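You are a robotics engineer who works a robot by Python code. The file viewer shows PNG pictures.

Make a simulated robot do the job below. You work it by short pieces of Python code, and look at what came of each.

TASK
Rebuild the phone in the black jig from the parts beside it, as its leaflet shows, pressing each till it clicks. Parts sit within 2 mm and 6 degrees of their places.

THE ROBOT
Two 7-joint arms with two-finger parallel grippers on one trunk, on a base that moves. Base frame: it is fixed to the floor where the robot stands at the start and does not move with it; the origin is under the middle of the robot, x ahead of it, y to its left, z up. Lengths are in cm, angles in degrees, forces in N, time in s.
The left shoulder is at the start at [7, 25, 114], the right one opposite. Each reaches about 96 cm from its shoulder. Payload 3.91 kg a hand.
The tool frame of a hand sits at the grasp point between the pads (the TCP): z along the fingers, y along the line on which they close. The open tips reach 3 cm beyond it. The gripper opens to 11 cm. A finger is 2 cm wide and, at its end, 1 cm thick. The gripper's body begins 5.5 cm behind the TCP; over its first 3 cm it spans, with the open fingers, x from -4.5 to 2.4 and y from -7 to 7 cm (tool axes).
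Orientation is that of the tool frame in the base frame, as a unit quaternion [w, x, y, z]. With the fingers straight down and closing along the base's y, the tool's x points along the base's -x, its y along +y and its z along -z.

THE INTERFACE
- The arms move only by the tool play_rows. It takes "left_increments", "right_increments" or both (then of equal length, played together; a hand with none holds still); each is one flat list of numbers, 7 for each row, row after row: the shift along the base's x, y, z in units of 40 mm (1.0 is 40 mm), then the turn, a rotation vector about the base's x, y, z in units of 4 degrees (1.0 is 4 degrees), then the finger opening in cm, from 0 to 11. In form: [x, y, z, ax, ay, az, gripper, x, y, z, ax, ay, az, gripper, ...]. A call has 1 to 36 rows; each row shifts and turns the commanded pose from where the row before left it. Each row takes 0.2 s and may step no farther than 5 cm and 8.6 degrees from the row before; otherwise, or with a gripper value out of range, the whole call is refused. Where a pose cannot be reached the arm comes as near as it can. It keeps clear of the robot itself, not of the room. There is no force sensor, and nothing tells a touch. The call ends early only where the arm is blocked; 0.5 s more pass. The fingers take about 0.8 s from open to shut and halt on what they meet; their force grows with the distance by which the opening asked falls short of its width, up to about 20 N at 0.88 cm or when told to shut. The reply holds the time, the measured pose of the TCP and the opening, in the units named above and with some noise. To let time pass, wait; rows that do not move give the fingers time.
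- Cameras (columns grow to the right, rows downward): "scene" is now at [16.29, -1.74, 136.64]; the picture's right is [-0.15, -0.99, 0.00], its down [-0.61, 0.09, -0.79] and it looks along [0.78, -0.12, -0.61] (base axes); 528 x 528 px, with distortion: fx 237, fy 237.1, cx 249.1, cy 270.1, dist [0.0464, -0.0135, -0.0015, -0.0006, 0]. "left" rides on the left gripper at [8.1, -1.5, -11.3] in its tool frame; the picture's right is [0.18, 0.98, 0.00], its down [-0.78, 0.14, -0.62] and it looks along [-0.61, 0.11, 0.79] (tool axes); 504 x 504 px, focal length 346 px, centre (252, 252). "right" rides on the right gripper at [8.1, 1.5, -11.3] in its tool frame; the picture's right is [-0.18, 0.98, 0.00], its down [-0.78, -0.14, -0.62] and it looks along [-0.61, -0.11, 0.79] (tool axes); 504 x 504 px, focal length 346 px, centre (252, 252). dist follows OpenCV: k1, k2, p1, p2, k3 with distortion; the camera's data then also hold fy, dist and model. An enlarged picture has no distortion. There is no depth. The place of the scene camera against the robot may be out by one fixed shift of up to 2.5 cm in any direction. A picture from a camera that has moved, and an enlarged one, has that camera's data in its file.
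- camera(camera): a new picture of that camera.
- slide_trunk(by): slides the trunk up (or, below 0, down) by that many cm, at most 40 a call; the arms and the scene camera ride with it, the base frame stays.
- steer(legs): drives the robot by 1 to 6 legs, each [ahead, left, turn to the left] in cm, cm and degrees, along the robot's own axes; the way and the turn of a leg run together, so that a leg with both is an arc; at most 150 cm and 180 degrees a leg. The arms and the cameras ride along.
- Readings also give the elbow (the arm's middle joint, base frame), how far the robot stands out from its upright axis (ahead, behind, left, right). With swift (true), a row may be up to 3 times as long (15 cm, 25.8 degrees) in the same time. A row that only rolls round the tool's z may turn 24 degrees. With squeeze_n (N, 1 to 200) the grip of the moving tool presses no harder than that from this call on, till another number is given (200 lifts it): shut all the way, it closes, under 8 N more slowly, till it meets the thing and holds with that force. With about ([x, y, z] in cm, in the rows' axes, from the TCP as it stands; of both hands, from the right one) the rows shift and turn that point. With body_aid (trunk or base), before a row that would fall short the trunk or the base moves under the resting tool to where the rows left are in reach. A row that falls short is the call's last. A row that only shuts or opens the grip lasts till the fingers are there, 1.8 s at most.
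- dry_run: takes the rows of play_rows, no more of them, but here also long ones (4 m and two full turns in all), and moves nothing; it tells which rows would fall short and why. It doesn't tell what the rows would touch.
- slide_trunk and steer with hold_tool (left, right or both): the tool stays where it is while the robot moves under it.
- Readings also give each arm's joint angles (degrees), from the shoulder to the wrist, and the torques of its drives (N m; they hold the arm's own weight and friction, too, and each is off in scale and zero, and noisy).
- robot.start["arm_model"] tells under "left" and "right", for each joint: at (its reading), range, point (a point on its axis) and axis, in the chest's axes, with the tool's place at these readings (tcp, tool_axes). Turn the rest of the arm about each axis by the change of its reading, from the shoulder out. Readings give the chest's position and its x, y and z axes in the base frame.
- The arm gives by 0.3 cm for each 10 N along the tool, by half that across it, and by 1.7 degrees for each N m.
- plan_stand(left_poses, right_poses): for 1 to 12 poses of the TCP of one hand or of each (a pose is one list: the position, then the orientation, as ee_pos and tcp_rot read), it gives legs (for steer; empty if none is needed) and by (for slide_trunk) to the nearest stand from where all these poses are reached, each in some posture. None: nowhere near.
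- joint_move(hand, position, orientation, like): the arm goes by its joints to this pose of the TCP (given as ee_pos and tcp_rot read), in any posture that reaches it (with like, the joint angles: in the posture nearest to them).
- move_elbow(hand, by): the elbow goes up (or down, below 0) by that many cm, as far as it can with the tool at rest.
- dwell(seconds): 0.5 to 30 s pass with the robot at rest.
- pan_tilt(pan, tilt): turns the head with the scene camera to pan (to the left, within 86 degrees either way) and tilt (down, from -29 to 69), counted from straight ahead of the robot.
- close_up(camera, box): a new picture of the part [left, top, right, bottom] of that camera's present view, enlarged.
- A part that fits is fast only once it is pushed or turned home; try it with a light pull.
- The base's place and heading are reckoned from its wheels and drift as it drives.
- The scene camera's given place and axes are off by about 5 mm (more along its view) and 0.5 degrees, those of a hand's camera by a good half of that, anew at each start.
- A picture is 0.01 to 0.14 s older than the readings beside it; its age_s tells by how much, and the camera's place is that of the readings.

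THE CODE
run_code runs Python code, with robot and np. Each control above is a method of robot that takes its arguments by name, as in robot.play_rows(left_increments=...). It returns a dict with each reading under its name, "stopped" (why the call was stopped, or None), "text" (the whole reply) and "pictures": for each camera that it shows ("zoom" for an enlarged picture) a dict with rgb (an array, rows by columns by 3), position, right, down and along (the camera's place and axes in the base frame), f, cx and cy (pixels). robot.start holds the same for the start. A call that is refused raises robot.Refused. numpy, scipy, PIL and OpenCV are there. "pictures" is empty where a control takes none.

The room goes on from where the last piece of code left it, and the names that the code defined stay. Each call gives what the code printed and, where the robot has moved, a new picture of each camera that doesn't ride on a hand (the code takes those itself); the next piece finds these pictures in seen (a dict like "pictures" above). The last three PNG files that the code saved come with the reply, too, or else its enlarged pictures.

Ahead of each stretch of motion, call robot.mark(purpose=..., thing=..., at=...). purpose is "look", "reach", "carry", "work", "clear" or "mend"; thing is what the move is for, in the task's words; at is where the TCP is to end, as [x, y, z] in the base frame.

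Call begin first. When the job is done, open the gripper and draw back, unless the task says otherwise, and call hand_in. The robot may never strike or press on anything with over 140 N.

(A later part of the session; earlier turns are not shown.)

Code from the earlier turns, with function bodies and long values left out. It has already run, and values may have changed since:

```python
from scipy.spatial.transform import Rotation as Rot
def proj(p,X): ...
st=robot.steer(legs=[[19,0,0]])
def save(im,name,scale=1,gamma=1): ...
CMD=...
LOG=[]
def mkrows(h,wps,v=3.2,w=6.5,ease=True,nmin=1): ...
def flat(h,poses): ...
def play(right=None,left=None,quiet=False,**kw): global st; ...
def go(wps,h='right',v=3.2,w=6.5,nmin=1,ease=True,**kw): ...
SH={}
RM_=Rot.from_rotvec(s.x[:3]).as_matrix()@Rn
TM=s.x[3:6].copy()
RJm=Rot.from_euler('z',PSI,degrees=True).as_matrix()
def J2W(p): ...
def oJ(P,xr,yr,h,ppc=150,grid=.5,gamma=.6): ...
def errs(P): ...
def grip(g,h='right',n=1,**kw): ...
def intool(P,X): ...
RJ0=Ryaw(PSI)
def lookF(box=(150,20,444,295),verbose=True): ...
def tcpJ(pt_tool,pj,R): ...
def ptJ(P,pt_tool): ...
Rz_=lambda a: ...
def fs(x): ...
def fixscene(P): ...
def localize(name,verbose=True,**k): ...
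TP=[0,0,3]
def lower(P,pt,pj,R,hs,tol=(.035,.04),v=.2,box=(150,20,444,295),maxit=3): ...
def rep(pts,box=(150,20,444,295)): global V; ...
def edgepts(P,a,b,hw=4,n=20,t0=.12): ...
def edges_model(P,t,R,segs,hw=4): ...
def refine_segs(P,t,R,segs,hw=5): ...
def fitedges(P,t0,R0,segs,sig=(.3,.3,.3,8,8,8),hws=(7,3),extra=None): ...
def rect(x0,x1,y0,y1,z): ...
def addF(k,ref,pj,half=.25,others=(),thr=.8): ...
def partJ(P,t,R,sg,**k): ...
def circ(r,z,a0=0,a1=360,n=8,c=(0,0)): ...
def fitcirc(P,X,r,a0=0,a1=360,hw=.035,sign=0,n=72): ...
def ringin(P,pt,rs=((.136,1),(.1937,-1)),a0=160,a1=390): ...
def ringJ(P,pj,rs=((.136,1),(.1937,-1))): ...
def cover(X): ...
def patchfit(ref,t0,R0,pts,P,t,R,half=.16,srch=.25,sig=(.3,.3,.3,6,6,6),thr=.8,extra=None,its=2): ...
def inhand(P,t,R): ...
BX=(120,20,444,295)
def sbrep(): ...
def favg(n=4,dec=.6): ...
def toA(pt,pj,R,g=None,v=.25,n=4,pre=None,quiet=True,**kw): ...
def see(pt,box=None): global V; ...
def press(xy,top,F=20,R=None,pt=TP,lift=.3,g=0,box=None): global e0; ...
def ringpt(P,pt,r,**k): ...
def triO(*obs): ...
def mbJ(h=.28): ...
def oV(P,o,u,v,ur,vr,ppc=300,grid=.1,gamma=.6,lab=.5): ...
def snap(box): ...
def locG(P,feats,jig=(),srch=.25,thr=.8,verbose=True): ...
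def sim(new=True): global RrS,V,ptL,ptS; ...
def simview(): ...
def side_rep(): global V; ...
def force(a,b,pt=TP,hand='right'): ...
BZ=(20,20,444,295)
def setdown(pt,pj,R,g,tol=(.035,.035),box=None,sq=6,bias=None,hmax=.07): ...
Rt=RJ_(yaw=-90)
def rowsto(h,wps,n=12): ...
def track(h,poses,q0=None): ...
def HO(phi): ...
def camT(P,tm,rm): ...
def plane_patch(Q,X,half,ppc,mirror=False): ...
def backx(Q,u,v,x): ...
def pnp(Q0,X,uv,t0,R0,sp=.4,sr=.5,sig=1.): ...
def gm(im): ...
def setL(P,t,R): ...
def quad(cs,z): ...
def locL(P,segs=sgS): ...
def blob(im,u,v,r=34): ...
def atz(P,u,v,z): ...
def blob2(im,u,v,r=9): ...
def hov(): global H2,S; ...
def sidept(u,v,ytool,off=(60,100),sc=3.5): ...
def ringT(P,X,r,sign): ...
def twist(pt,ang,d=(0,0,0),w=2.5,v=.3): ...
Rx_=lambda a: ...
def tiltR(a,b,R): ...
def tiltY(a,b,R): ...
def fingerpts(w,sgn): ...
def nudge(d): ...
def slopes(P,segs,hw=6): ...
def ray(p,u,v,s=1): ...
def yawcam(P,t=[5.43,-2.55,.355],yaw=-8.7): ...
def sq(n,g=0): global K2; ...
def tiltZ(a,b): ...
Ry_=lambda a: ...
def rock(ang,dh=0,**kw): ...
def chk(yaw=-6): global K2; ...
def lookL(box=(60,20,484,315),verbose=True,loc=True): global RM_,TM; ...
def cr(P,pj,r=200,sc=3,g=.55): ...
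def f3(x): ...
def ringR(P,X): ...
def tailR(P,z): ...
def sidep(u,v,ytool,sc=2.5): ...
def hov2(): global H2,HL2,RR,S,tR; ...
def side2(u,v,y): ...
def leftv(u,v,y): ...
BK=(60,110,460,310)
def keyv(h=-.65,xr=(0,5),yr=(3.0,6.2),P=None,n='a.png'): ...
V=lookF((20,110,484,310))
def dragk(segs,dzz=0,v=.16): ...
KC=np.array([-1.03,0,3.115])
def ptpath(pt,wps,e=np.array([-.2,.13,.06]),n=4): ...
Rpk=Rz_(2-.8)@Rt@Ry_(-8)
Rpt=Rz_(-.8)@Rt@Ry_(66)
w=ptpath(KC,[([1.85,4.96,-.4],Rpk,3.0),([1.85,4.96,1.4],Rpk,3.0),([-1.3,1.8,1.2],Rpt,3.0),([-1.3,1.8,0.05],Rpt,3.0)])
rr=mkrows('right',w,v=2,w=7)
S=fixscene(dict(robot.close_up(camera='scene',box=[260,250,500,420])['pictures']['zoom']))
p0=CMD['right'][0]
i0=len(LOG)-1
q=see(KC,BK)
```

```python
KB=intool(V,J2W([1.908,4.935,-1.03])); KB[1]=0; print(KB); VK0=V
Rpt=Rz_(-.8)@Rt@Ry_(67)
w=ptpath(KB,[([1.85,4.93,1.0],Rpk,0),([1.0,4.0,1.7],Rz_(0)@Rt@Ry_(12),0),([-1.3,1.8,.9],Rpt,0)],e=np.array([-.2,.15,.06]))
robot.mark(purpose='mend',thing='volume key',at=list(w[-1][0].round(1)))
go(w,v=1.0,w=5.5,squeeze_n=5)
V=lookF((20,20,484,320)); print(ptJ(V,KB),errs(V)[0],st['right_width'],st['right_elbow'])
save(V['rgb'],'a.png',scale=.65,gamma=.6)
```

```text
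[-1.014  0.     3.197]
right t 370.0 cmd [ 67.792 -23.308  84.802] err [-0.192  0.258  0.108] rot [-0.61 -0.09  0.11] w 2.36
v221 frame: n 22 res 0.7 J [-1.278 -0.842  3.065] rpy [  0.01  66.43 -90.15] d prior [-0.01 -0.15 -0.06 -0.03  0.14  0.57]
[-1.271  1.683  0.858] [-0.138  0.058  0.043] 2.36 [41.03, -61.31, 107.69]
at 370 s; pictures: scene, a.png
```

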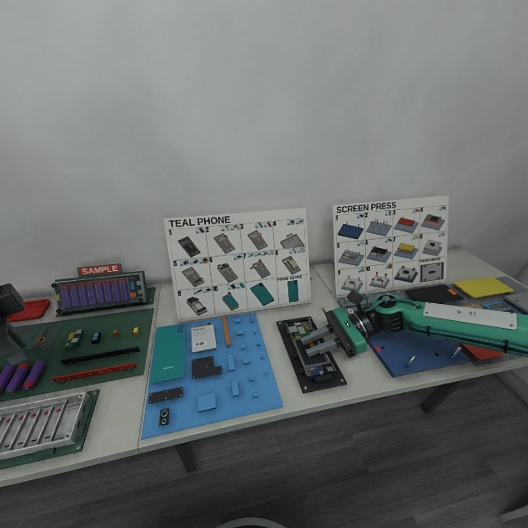

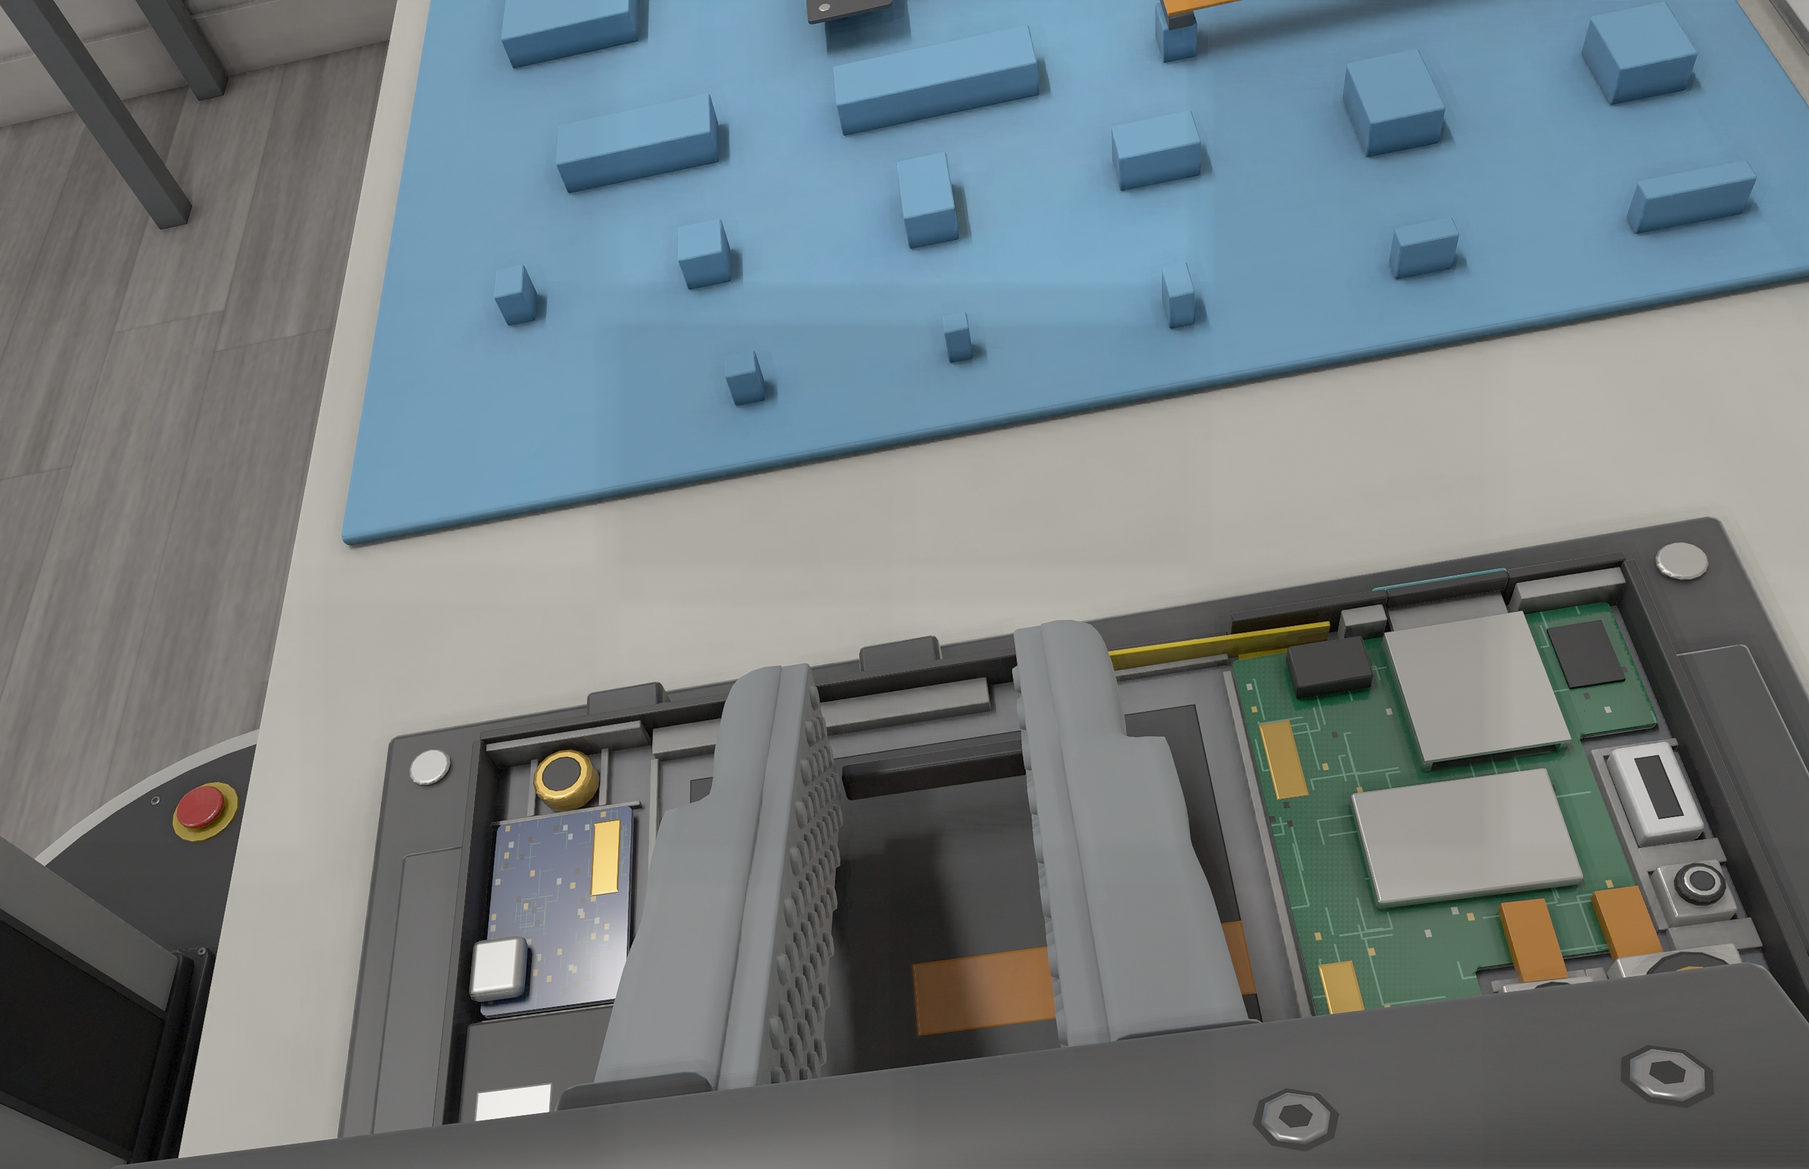

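```python
S=fixscene(dict(robot.close_up(camera='scene',box=[280,280,420,400])['pictures']['zoom'])); save(S['rgb'],'a.png',scale=2.6,gamma=.6)
for pt in ([-4.5,0,-5.5],[-4.5,0,-8.5],[-2.4,7,-5.5],[-4.5,0,-19]): print(pt,ptJ(V,pt))
Q=camT(V,TM,RM_); Q0=camT(VK0,TM,RM_)
save(np.vstack([oV(q_,[0,0,2.95],[0,1,0],[1,0,0],(-1.5,1.5),(-1.3,-.2),ppc=400,grid=.1,gamma=.45) for q_ in (Q0,Q)]),'b.png')
```

```text
[-4.5, 0, -5.5] [-1.297 -7.682  1.14 ]
[-4.5, 0, -8.5] [ -1.305 -10.432   2.34 ]
[-2.4, 7, -5.5] [ 5.705 -6.862  3.065]
[-4.5, 0, -19] [ -1.333 -20.056   6.539]
at 370 s; pictures: a.png, b.png
```

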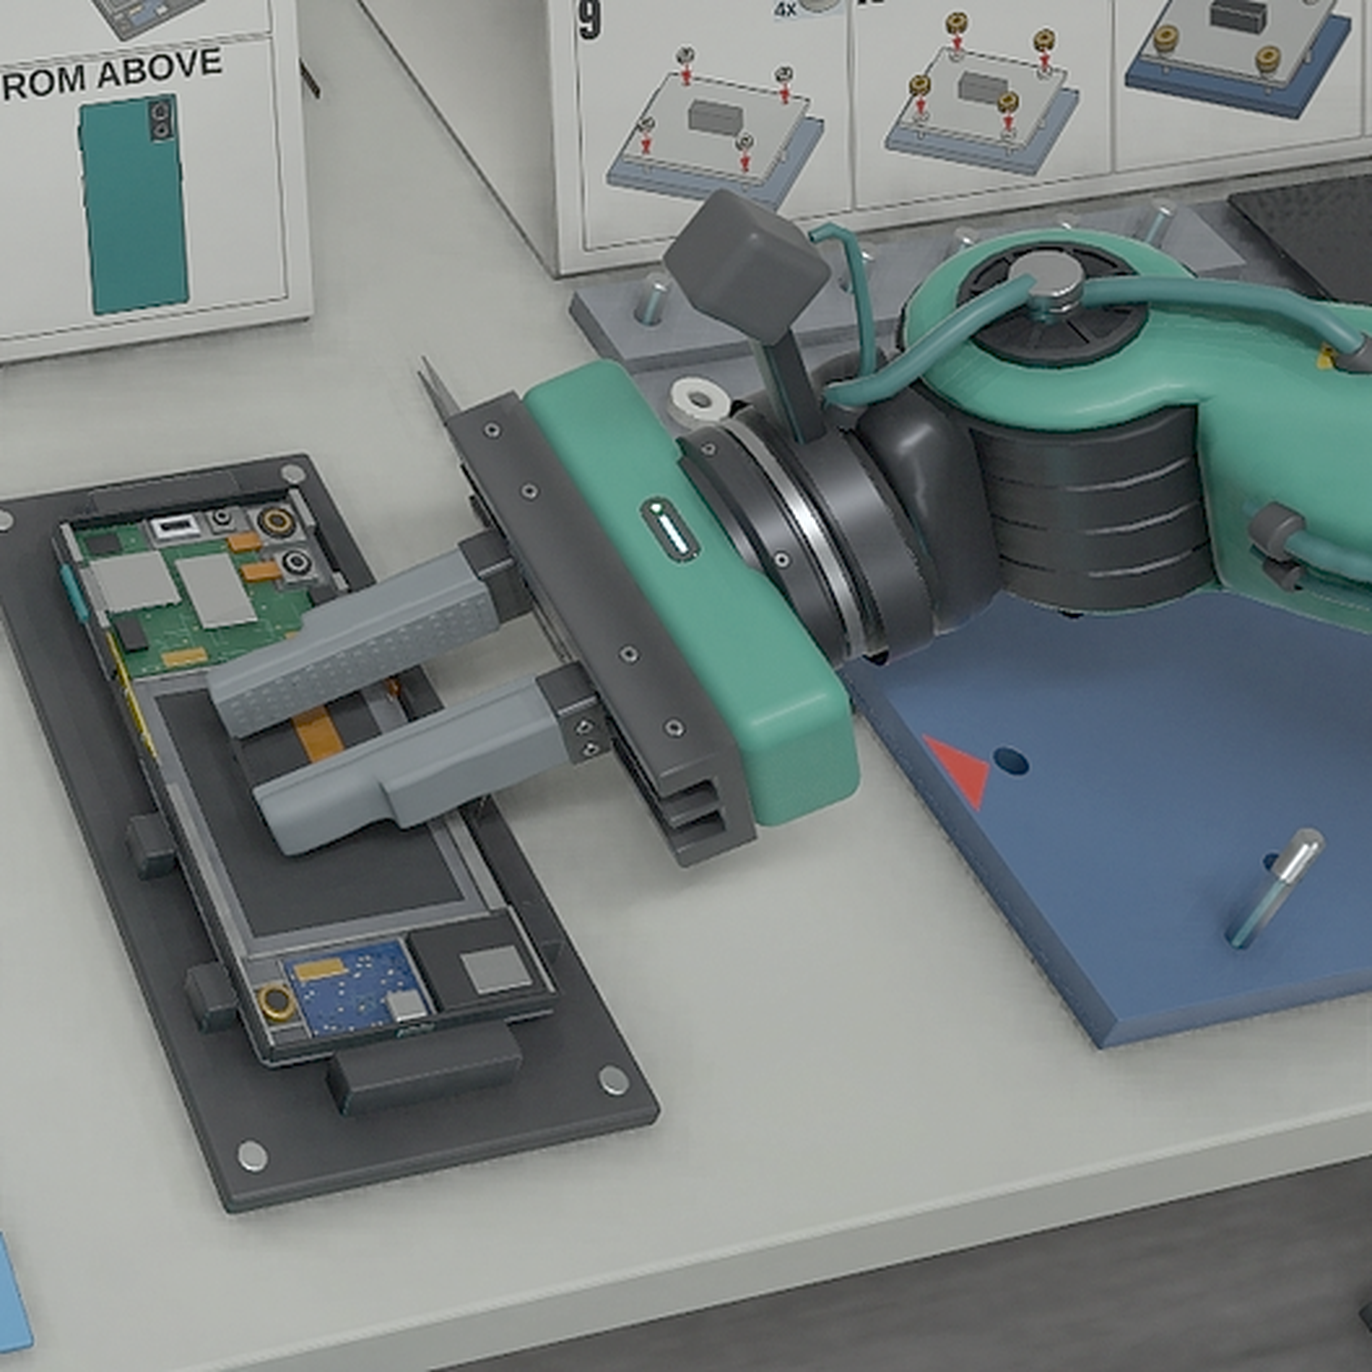

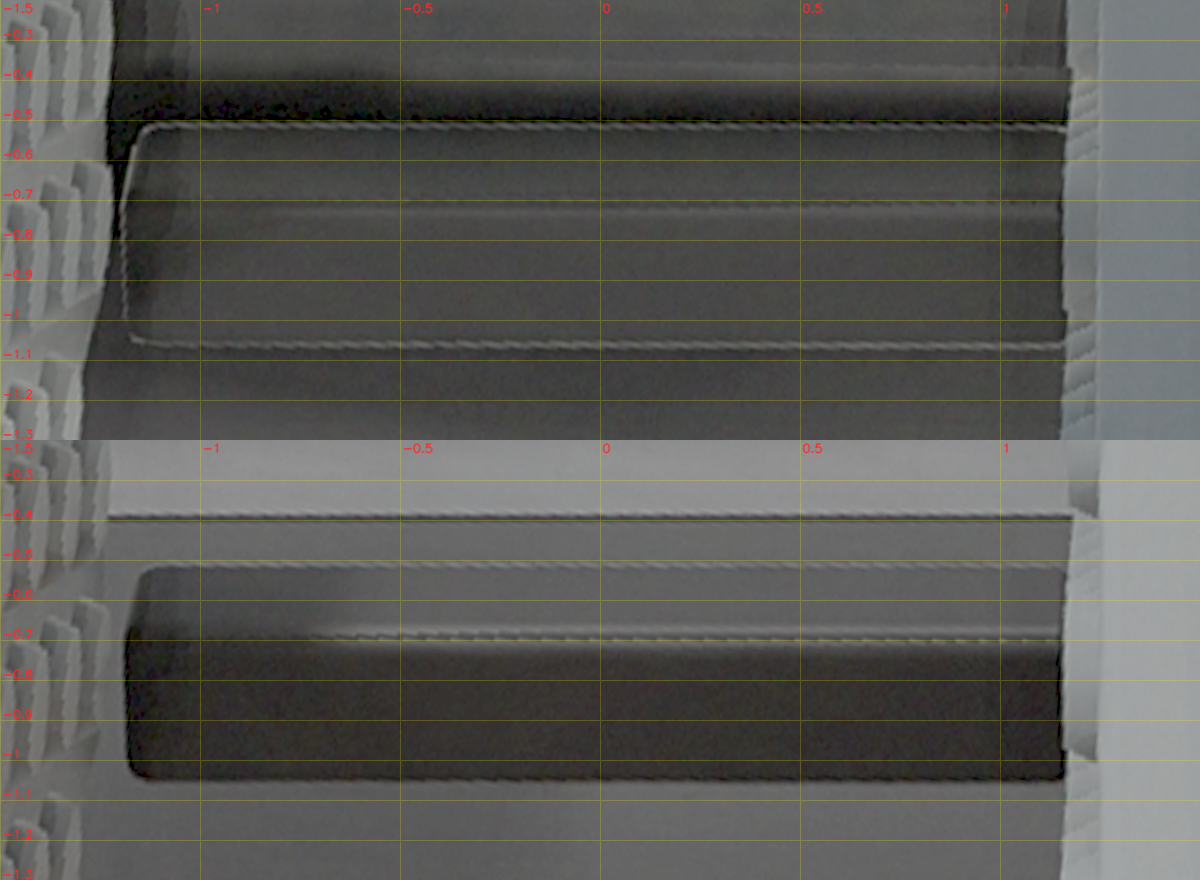

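```python
i0=len(LOG)-1; BB=(60,150,480,320)
go([(CMD['right'][0]+[0,0,-.84],None,None)],v=.25,quiet=True); q=see(KB,BB); force(i0,len(LOG)-1,KB)
if q[2]>.06:
    go([(CMD['right'][0]+[0,0,-q[2]],None,None)],quiet=True); q=see(KB,BB)
if q[2]<.07:
    grip(3.0,squeeze_n=5,quiet=True); see(KB,BB)
im,o=cr(V,[-1.3,1.6,.2],r=220,sc=3,g=.5); save(im,'a.png')
```

```text
t 371.1 [-1.331  1.628  0.029] [ -0.01  66.53 -90.17] e [-0.195 -0.005  0.05 ]
371.1 [ 0.12  0.01  0.6   0.56 -0.01 -0.03 -0.02] F [-0.1 -0.5 -0.2] res [ 0.    0.28  0.46  0.35 -0.08 -0.03 -0.02]
t 371.7 [-1.347  1.659  0.005] [ -0.27  66.34 -90.49] e [-0.212  0.033  0.034]
at 372 s; pictures: scene, a.png
```

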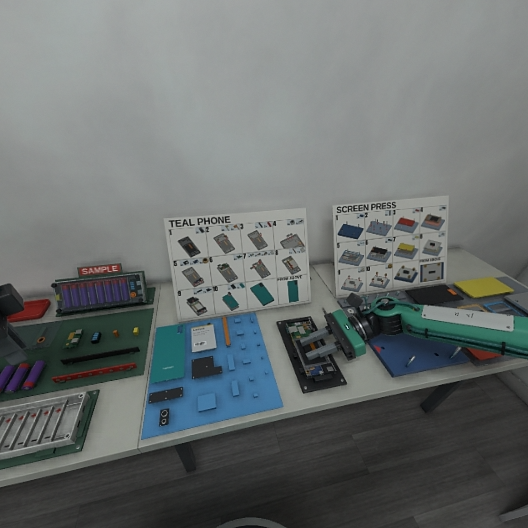

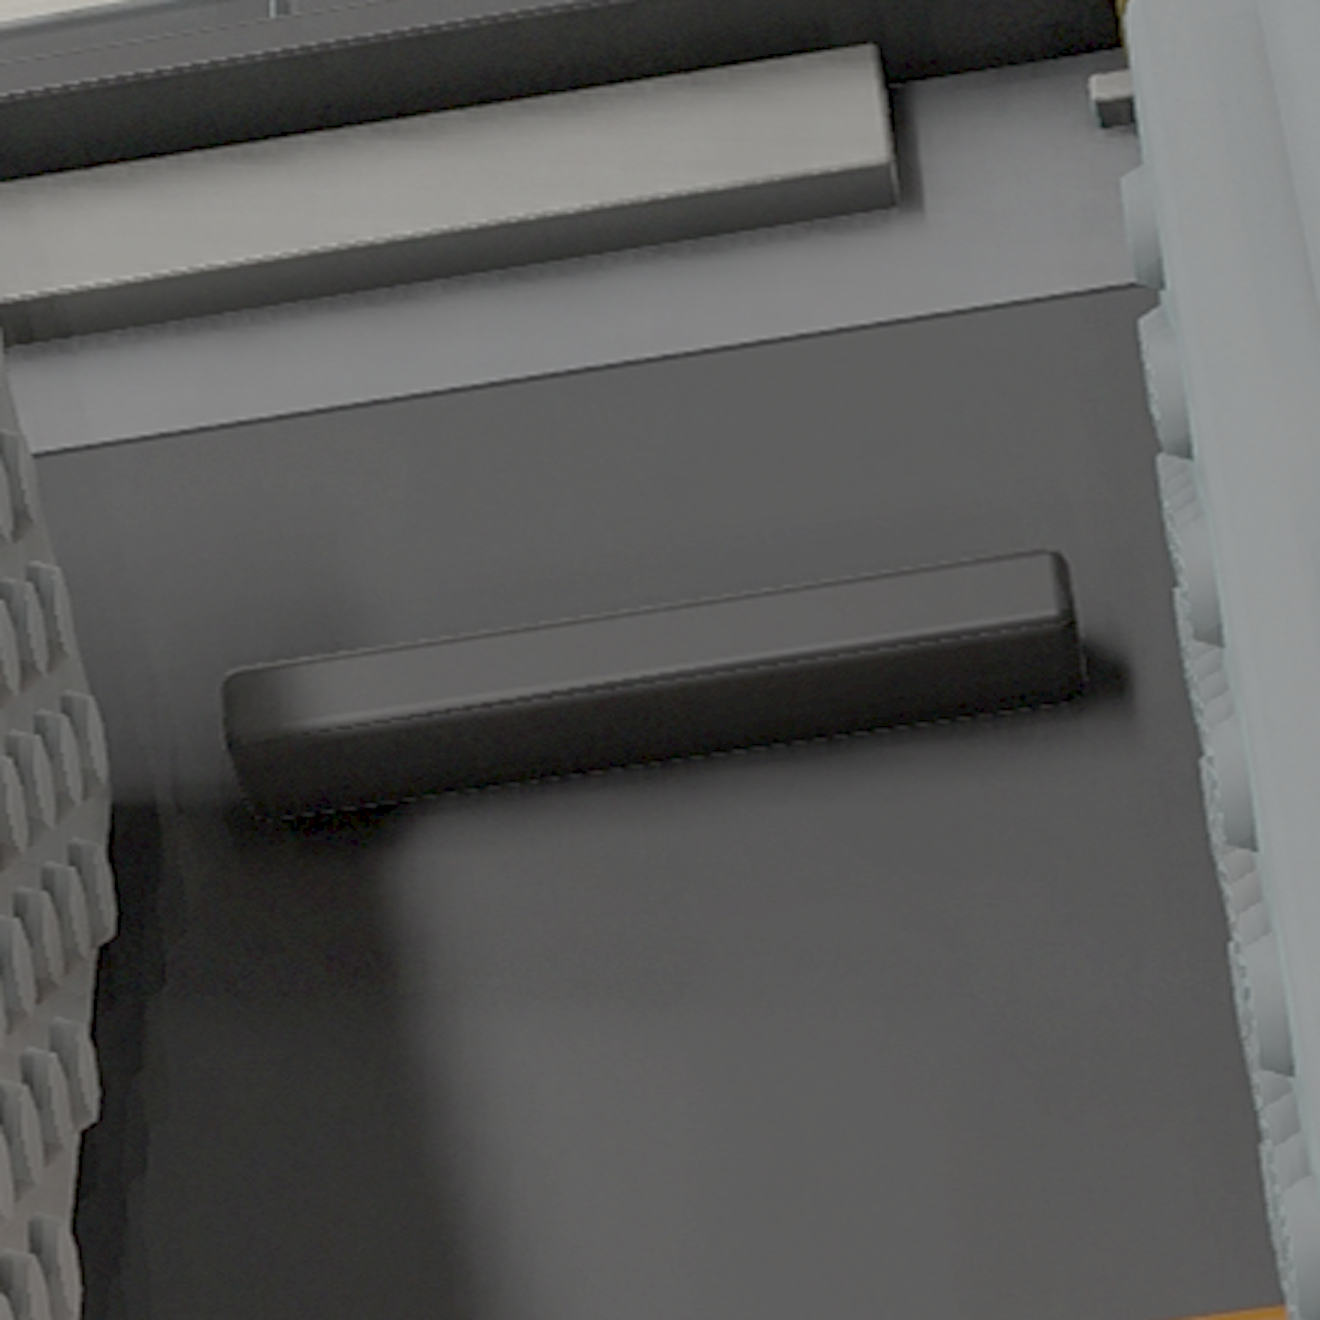

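```python
VK1=V; q=ptJ(V,TP); TPa=np.array(TP,float)
e1=np.array([-.2,.1,.04])
w=ptpath(TPa,[(q+[0,0,1.3],CMD['right'][1],3.0),([-1.33,1.5,2.2],Rz_(45)@Rt@Ry_(25),2.2),([-1.33,1.5,1.2],Rz_(-.8)@RJ0,1.2)],e=e1)
rr=mkrows('right',w,v=1.2,w=6.5); tx=robot.dry_run(right_increments=flat('right',rr))['text']; print(len(rr),tx[:200])
if 'every' in tx:
    robot.mark(purpose='mend',thing='volume key',at=list(w[-1][0].round(1)))
    play(right=rr,squeeze_n=20,quiet=True); see(TP,BZ)
    save(np.hstack([oJ(P,(-2.9,.3),(.8,2.2),.41,ppc=400,grid=.25,gamma=.45) for P in (VK1,V)]),'a.png')
    save(V['rgb'],'b.png',scale=.7,gamma=.6)
```

```text
20 every row is in reach
t 376.2 [-1.373  1.571  1.211] [ 0.34 -0.19  0.02] e [-0.256  0.151  0.051]
at 376 s; pictures: scene, a.png, b.png
```

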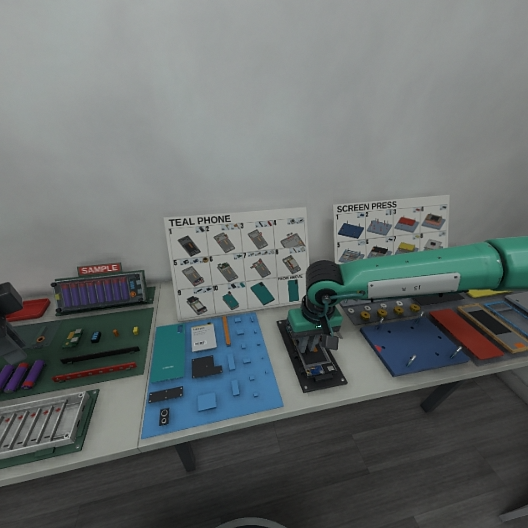

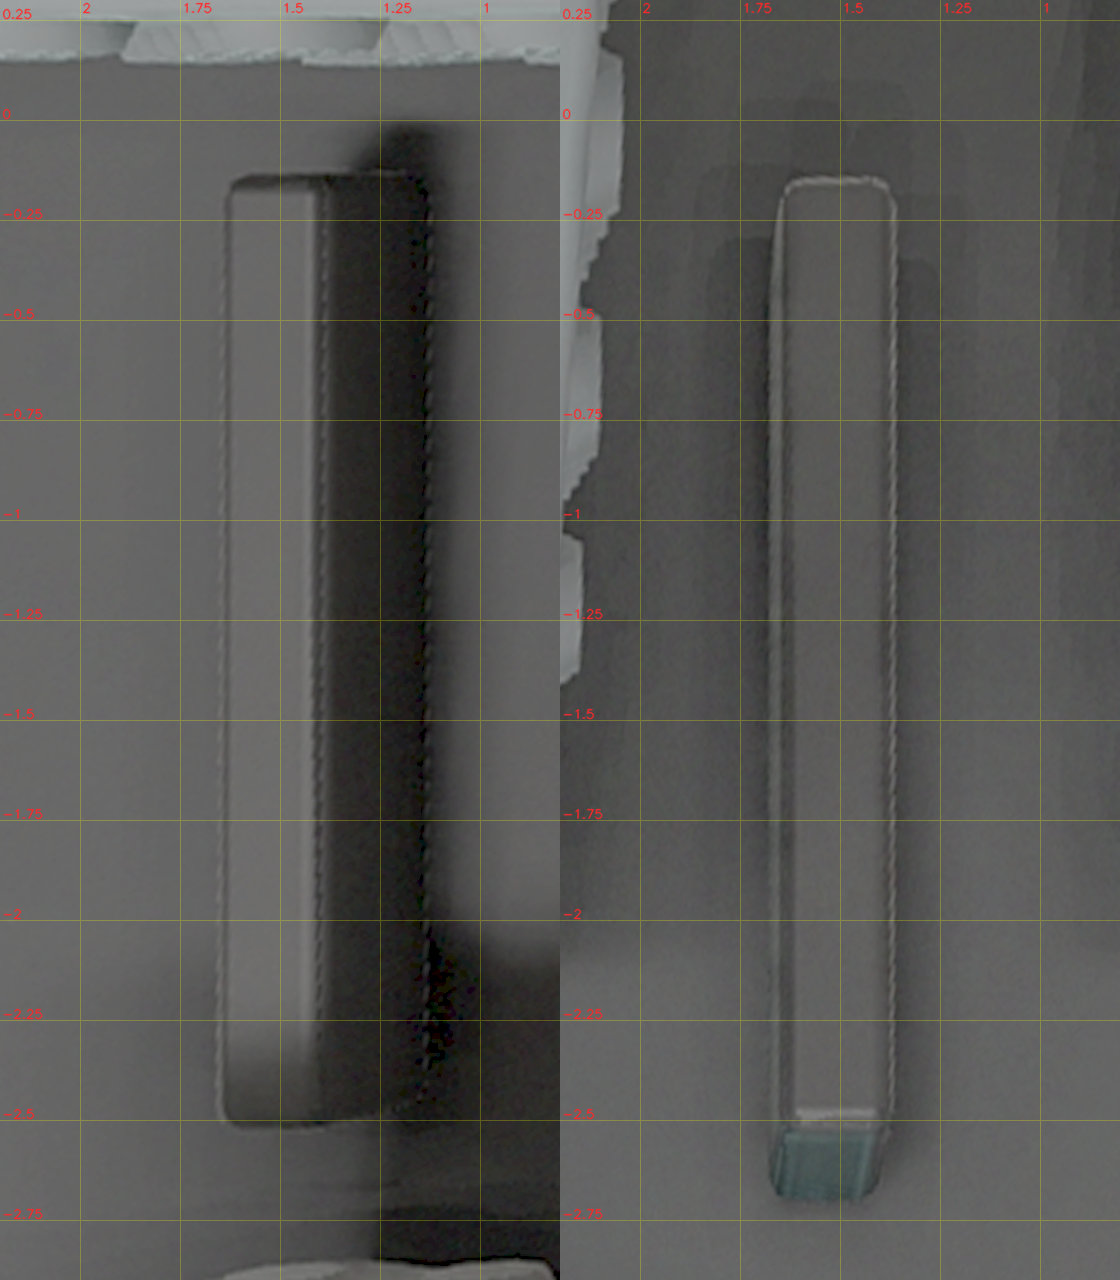

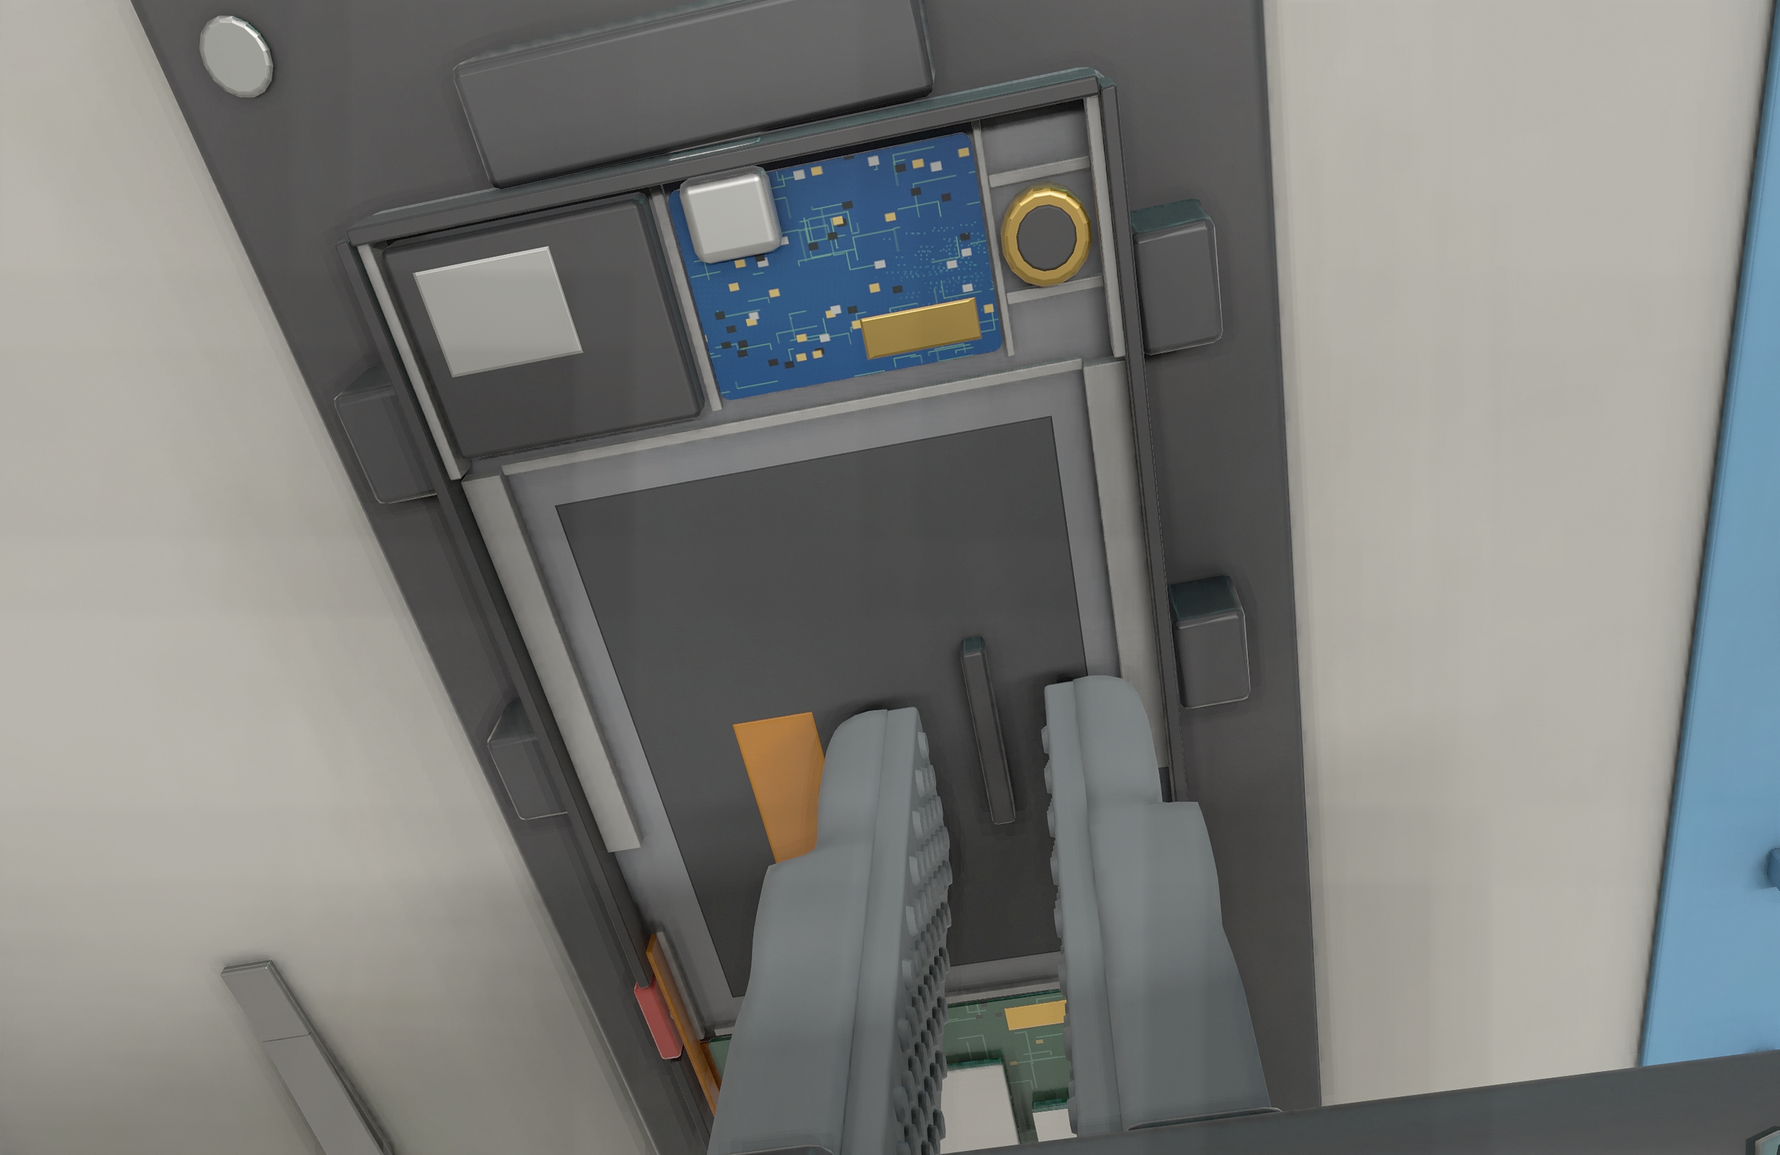

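```python
pj=np.array([-1.325,1.51,.335])
go([(CMD['right'][0]+RJm@(pj-ptJ(V,TP))*[.6,.6,1]+[0,0,0],Rx_(-.3)@CMD['right'][1],None)],v=.35,quiet=True); q=see(TP,BX)
if abs(q[2]-pj[2])>.04 or abs(q[1]-pj[1])>.07 or abs(q[0]-pj[0])>.1:
    go([(CMD['right'][0]+RJm@(pj-q)*.8,None,None)],quiet=True); q=see(TP,BX)
save(oJ(V,(-2.9,.3),(.8,2.2),.41,ppc=400,grid=.25,gamma=.45),'a.png')
```

```text
t 377.6 [-1.33   1.549  0.339] [-0.25 -0.1   0.05] e [-0.239  0.197  0.055]
at 378 s; pictures: scene, a.png
```

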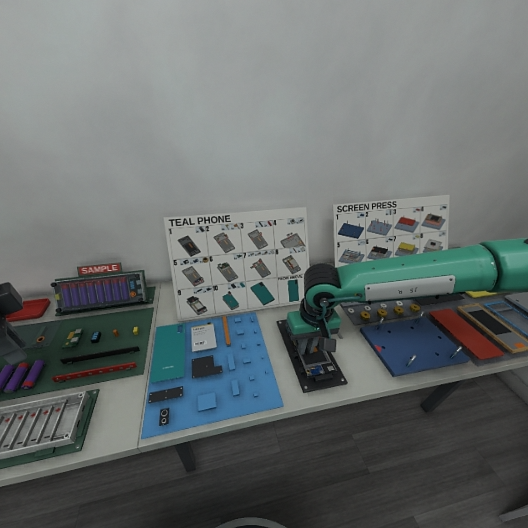

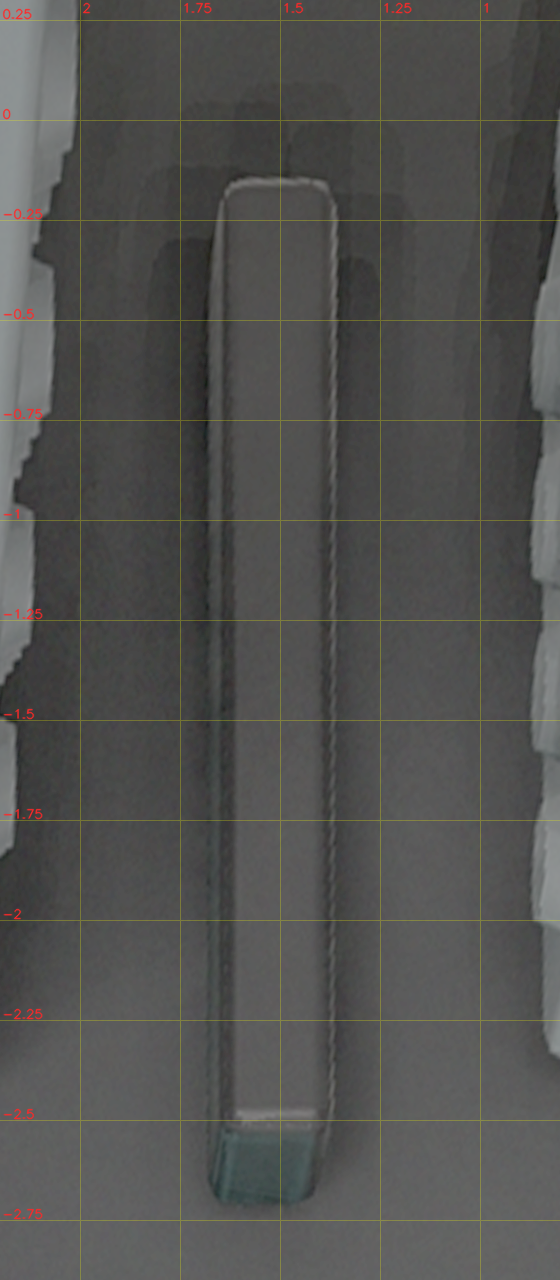

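```python
p=CMD['right'][0]+RJm@[0,-.02,0]
play(right=[(p,CMD['right'][1],1.2),(p,CMD['right'][1],0)],squeeze_n=5,quiet=True); q=see(TP,BX); print(st['right_width']); VK2=V
save(oJ(V,(-2.9,.3),(.8,2.2),.41,ppc=400,grid=.25,gamma=.45),'a.png')
```

```text
t 378.4 [-1.295  1.506  0.336] [-0.28 -0.1   0.03] e [-0.203  0.177  0.053]
0.18
at 378 s; pictures: scene, a.png
```

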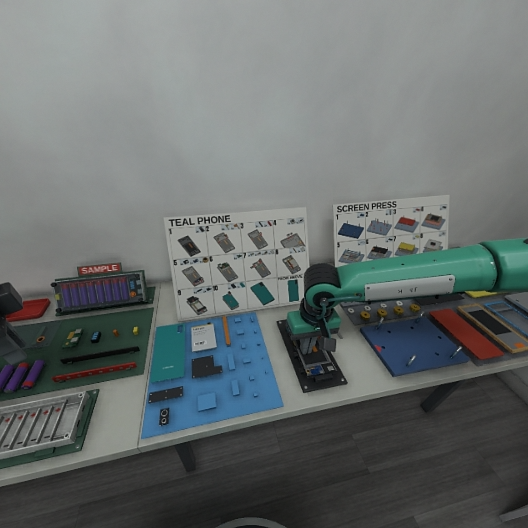

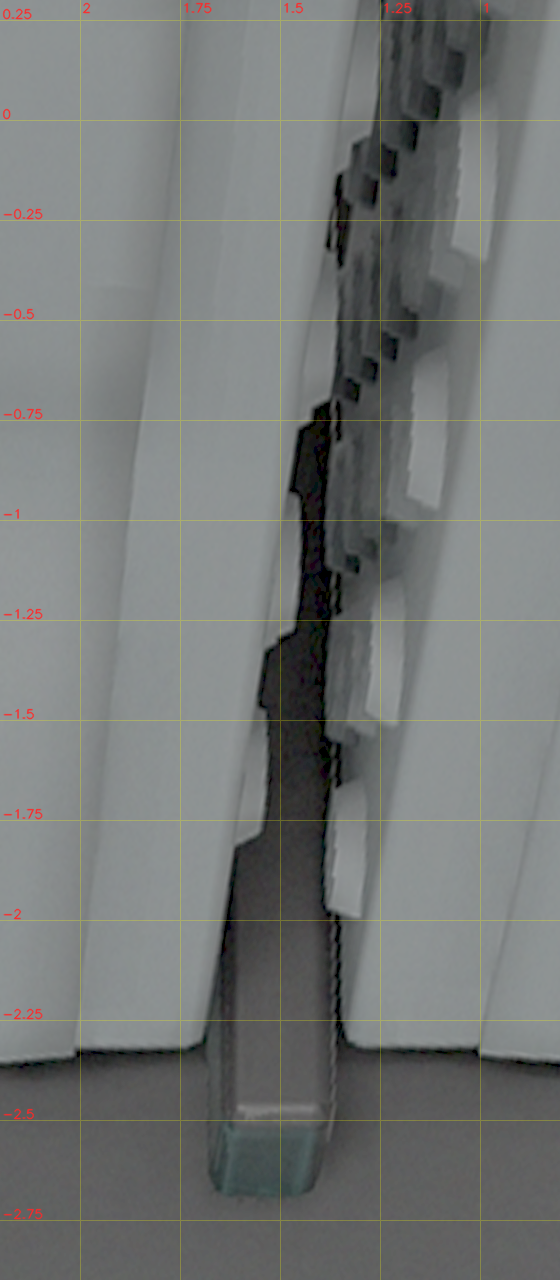

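```python
KT=intool(V,J2W([-1.315,1.505,.41])); print(KT)
e,Re=favg(3); Rk=RJ0
robot.mark(purpose='carry',thing='volume key',at=list(J2W(tcpJ(KT,[1.7,3.765,.68],Rk)).round(1)))
tg=J2W(tcpJ(KT,[1.70,3.765,1.12],Rk))-e; p0=CMD['right'][0]
go([(p0+[0,0,.5],None,None),(p0+(tg-p0)*[.3,.3,0]+[0,0,1.0],None,None),(tg+[0,0,.25],Re.T@Rk,None),(tg,None,None)],v=.8,quiet=True)
see(KT,BX)
save(np.hstack([oJ(P,(0,3.3),(3.1,4.3),h,ppc=400,grid=.25,gamma=.45) for P,h in ((SH['v200'],.565),(V,.565),(V,ptJ(V,KT)[2]))]),'a.png')
```

```text
[ 0.02  -0.001  2.926]
t 380.4 [1.632 3.784 1.147] [0.25 0.06 0.08] e [-0.289  0.182  0.08 ]
at 380 s; pictures: scene, a.png
```

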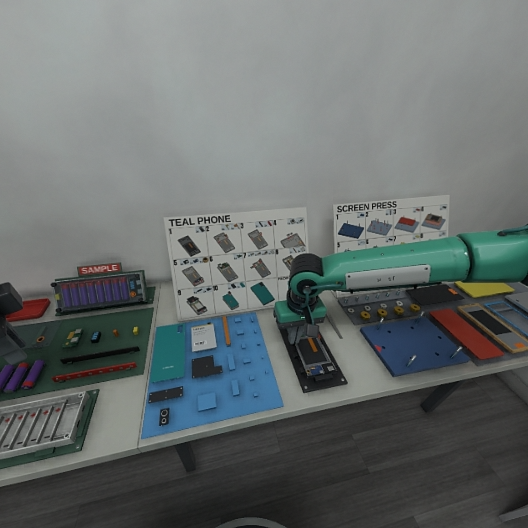

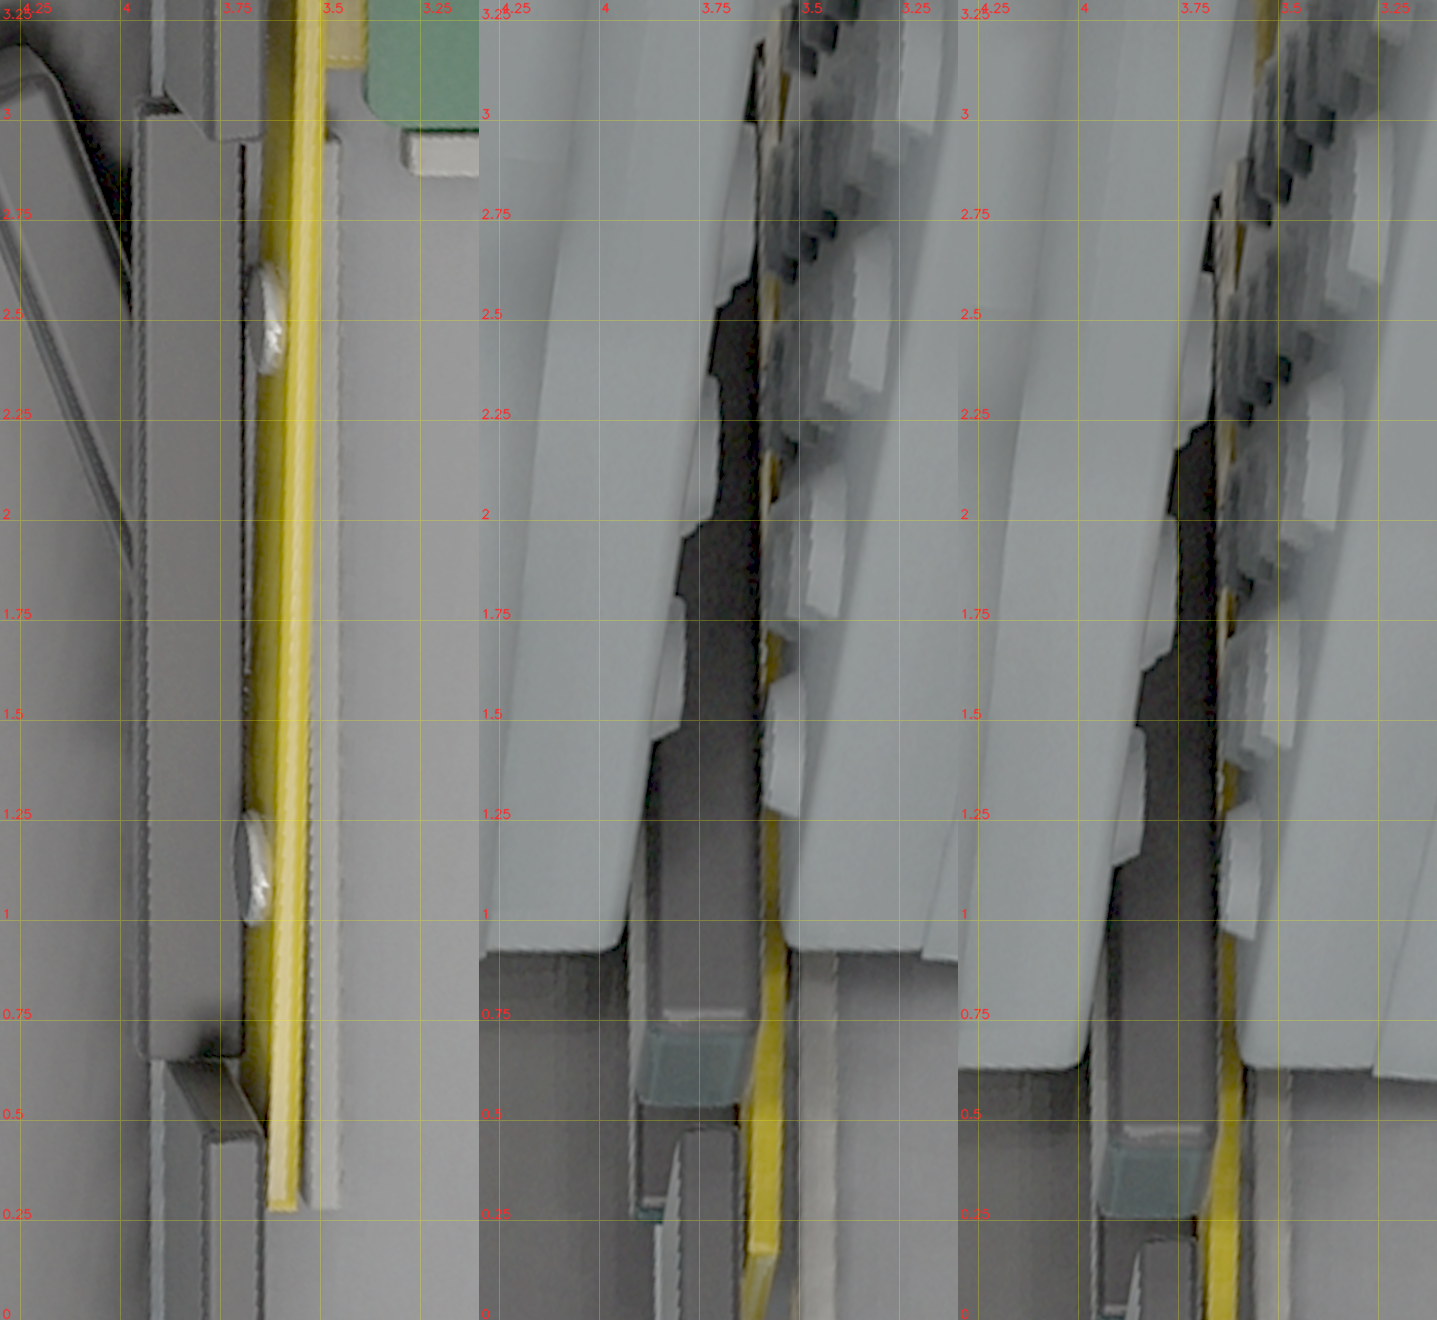

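```python
q=ptJ(V,KT); pj=np.array([1.715,3.775,1.02])
go([(CMD['right'][0]+RJm@((pj-q)*[.7,.7,1]),None,None)],quiet=True); q=see(KT,BX)
if abs(q[0]-pj[0])>.035 or abs(q[1]-pj[1])>.04:
    go([(CMD['right'][0]+RJm@((pj-q)*[.7,.7,.3]),None,None)],quiet=True); q=see(KT,BX)
if abs(q[0]-pj[0])<.04 and abs(q[1]-pj[1])<.045:
    i0=len(LOG)-1
    go([(CMD['right'][0]+RJm@[(pj[0]-q[0])*.5,(pj[1]-q[1])*.5,.70-q[2]],None,None)],v=.15,quiet=True); q=see(KT,BX); force(i0,len(LOG)-1)
save(np.hstack([oJ(P,(0,1.5),(3.1,4.3),h,ppc=600,grid=.25,gamma=.45) for P,h in ((V,.565),(V,ptJ(V,KT)[2]))]),'a.png')
```

```text
t 381.0 [1.698 3.755 0.984] [0.24 0.05 0.09] e [-0.28   0.159  0.044]
t 381.8 [1.674 3.74  0.753] [ 0.35  0.06 -0.07] e [-0.31   0.127  0.096]
381.8 [ 0.4   0.78  0.08  0.64 -0.01  0.01 -0.06] F [ 0.4  0.2 -1. ] res [ 0.07  0.73 -0.16  0.51 -0.07 -0.05 -0.06]
at 382 s; pictures: scene, a.png
```

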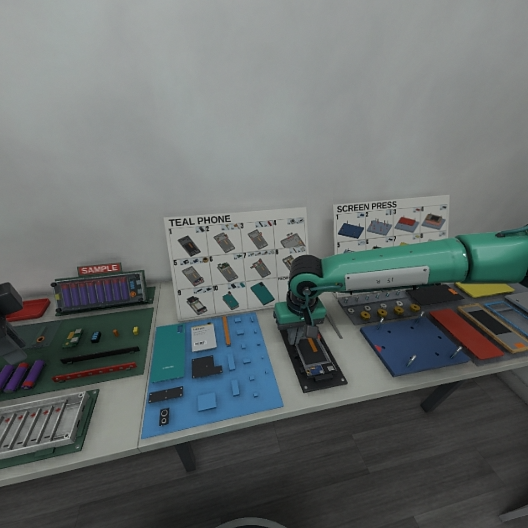

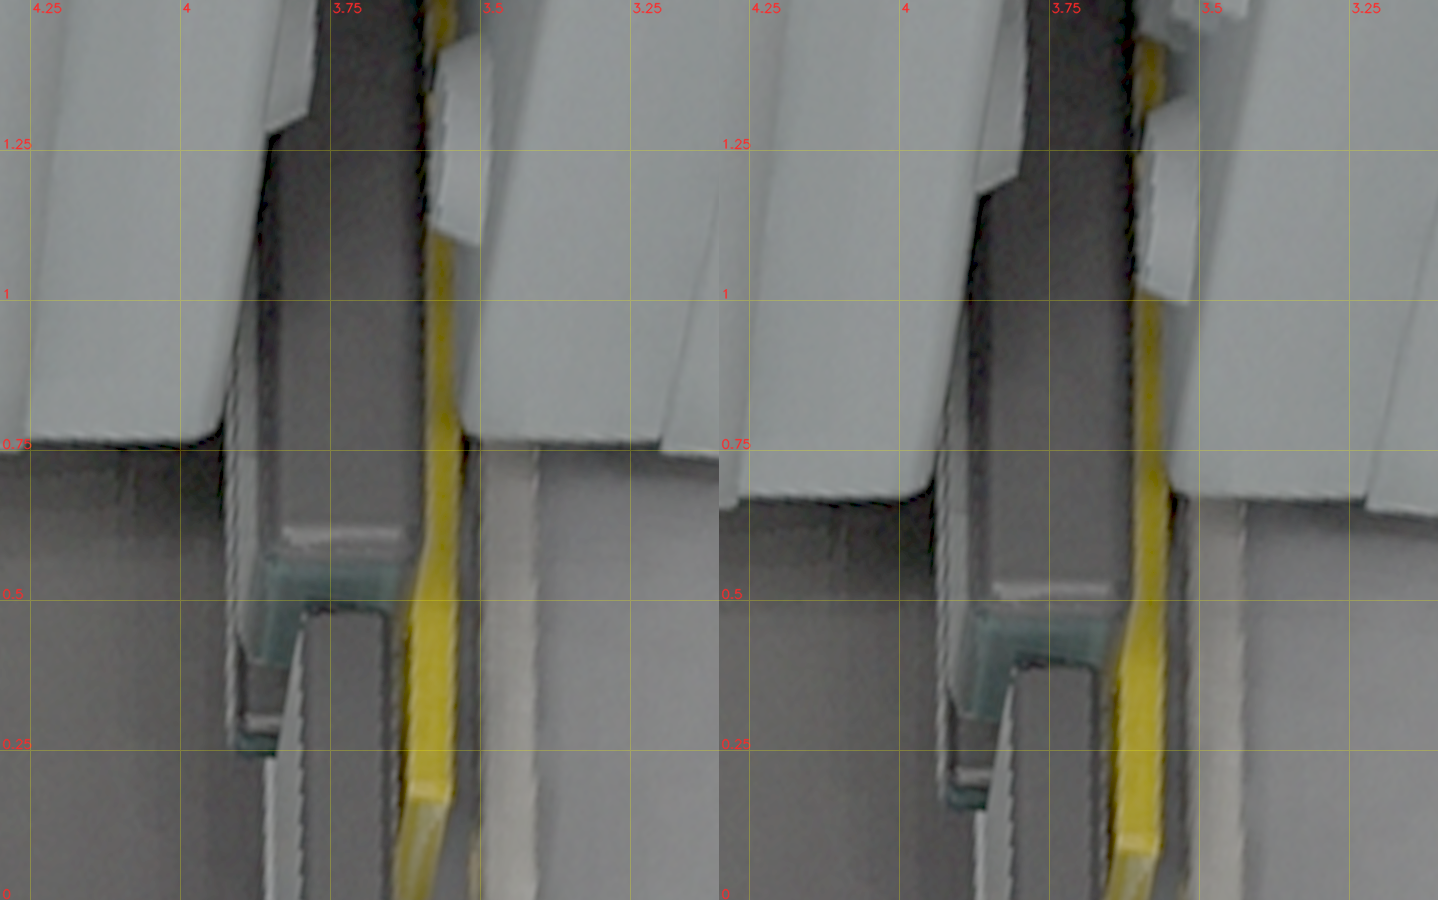

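```python
go([(CMD['right'][0]+RJm@[0.0,.01,-.09],None,None)],quiet=True); q=see(KT,BX)
if q[2]<.70 and abs(q[1]-3.76)<.045:
    robot.mark(purpose='clear',thing='volume key',at=list(CMD['right'][0].round(1)))
    grip(.7,squeeze_n=5,quiet=True); see(KT,BX)
save(np.hstack([oJ(P,(0,3.2),(3.1,4.3),h,ppc=450,grid=.25,gamma=.45) for P,h in ((V,.565),(SH['v52'],.565))]),'a.png')
```

```text
t 382.2 [1.668 3.796 0.699] [ 0.25  0.06 -0.09] e [-0.319  0.178  0.132]
t 383.1 [1.731 3.782 0.587] [-0.05  0.15 -0.14] e [-0.252  0.183  0.02 ]
at 383 s; pictures: scene, a.png
```

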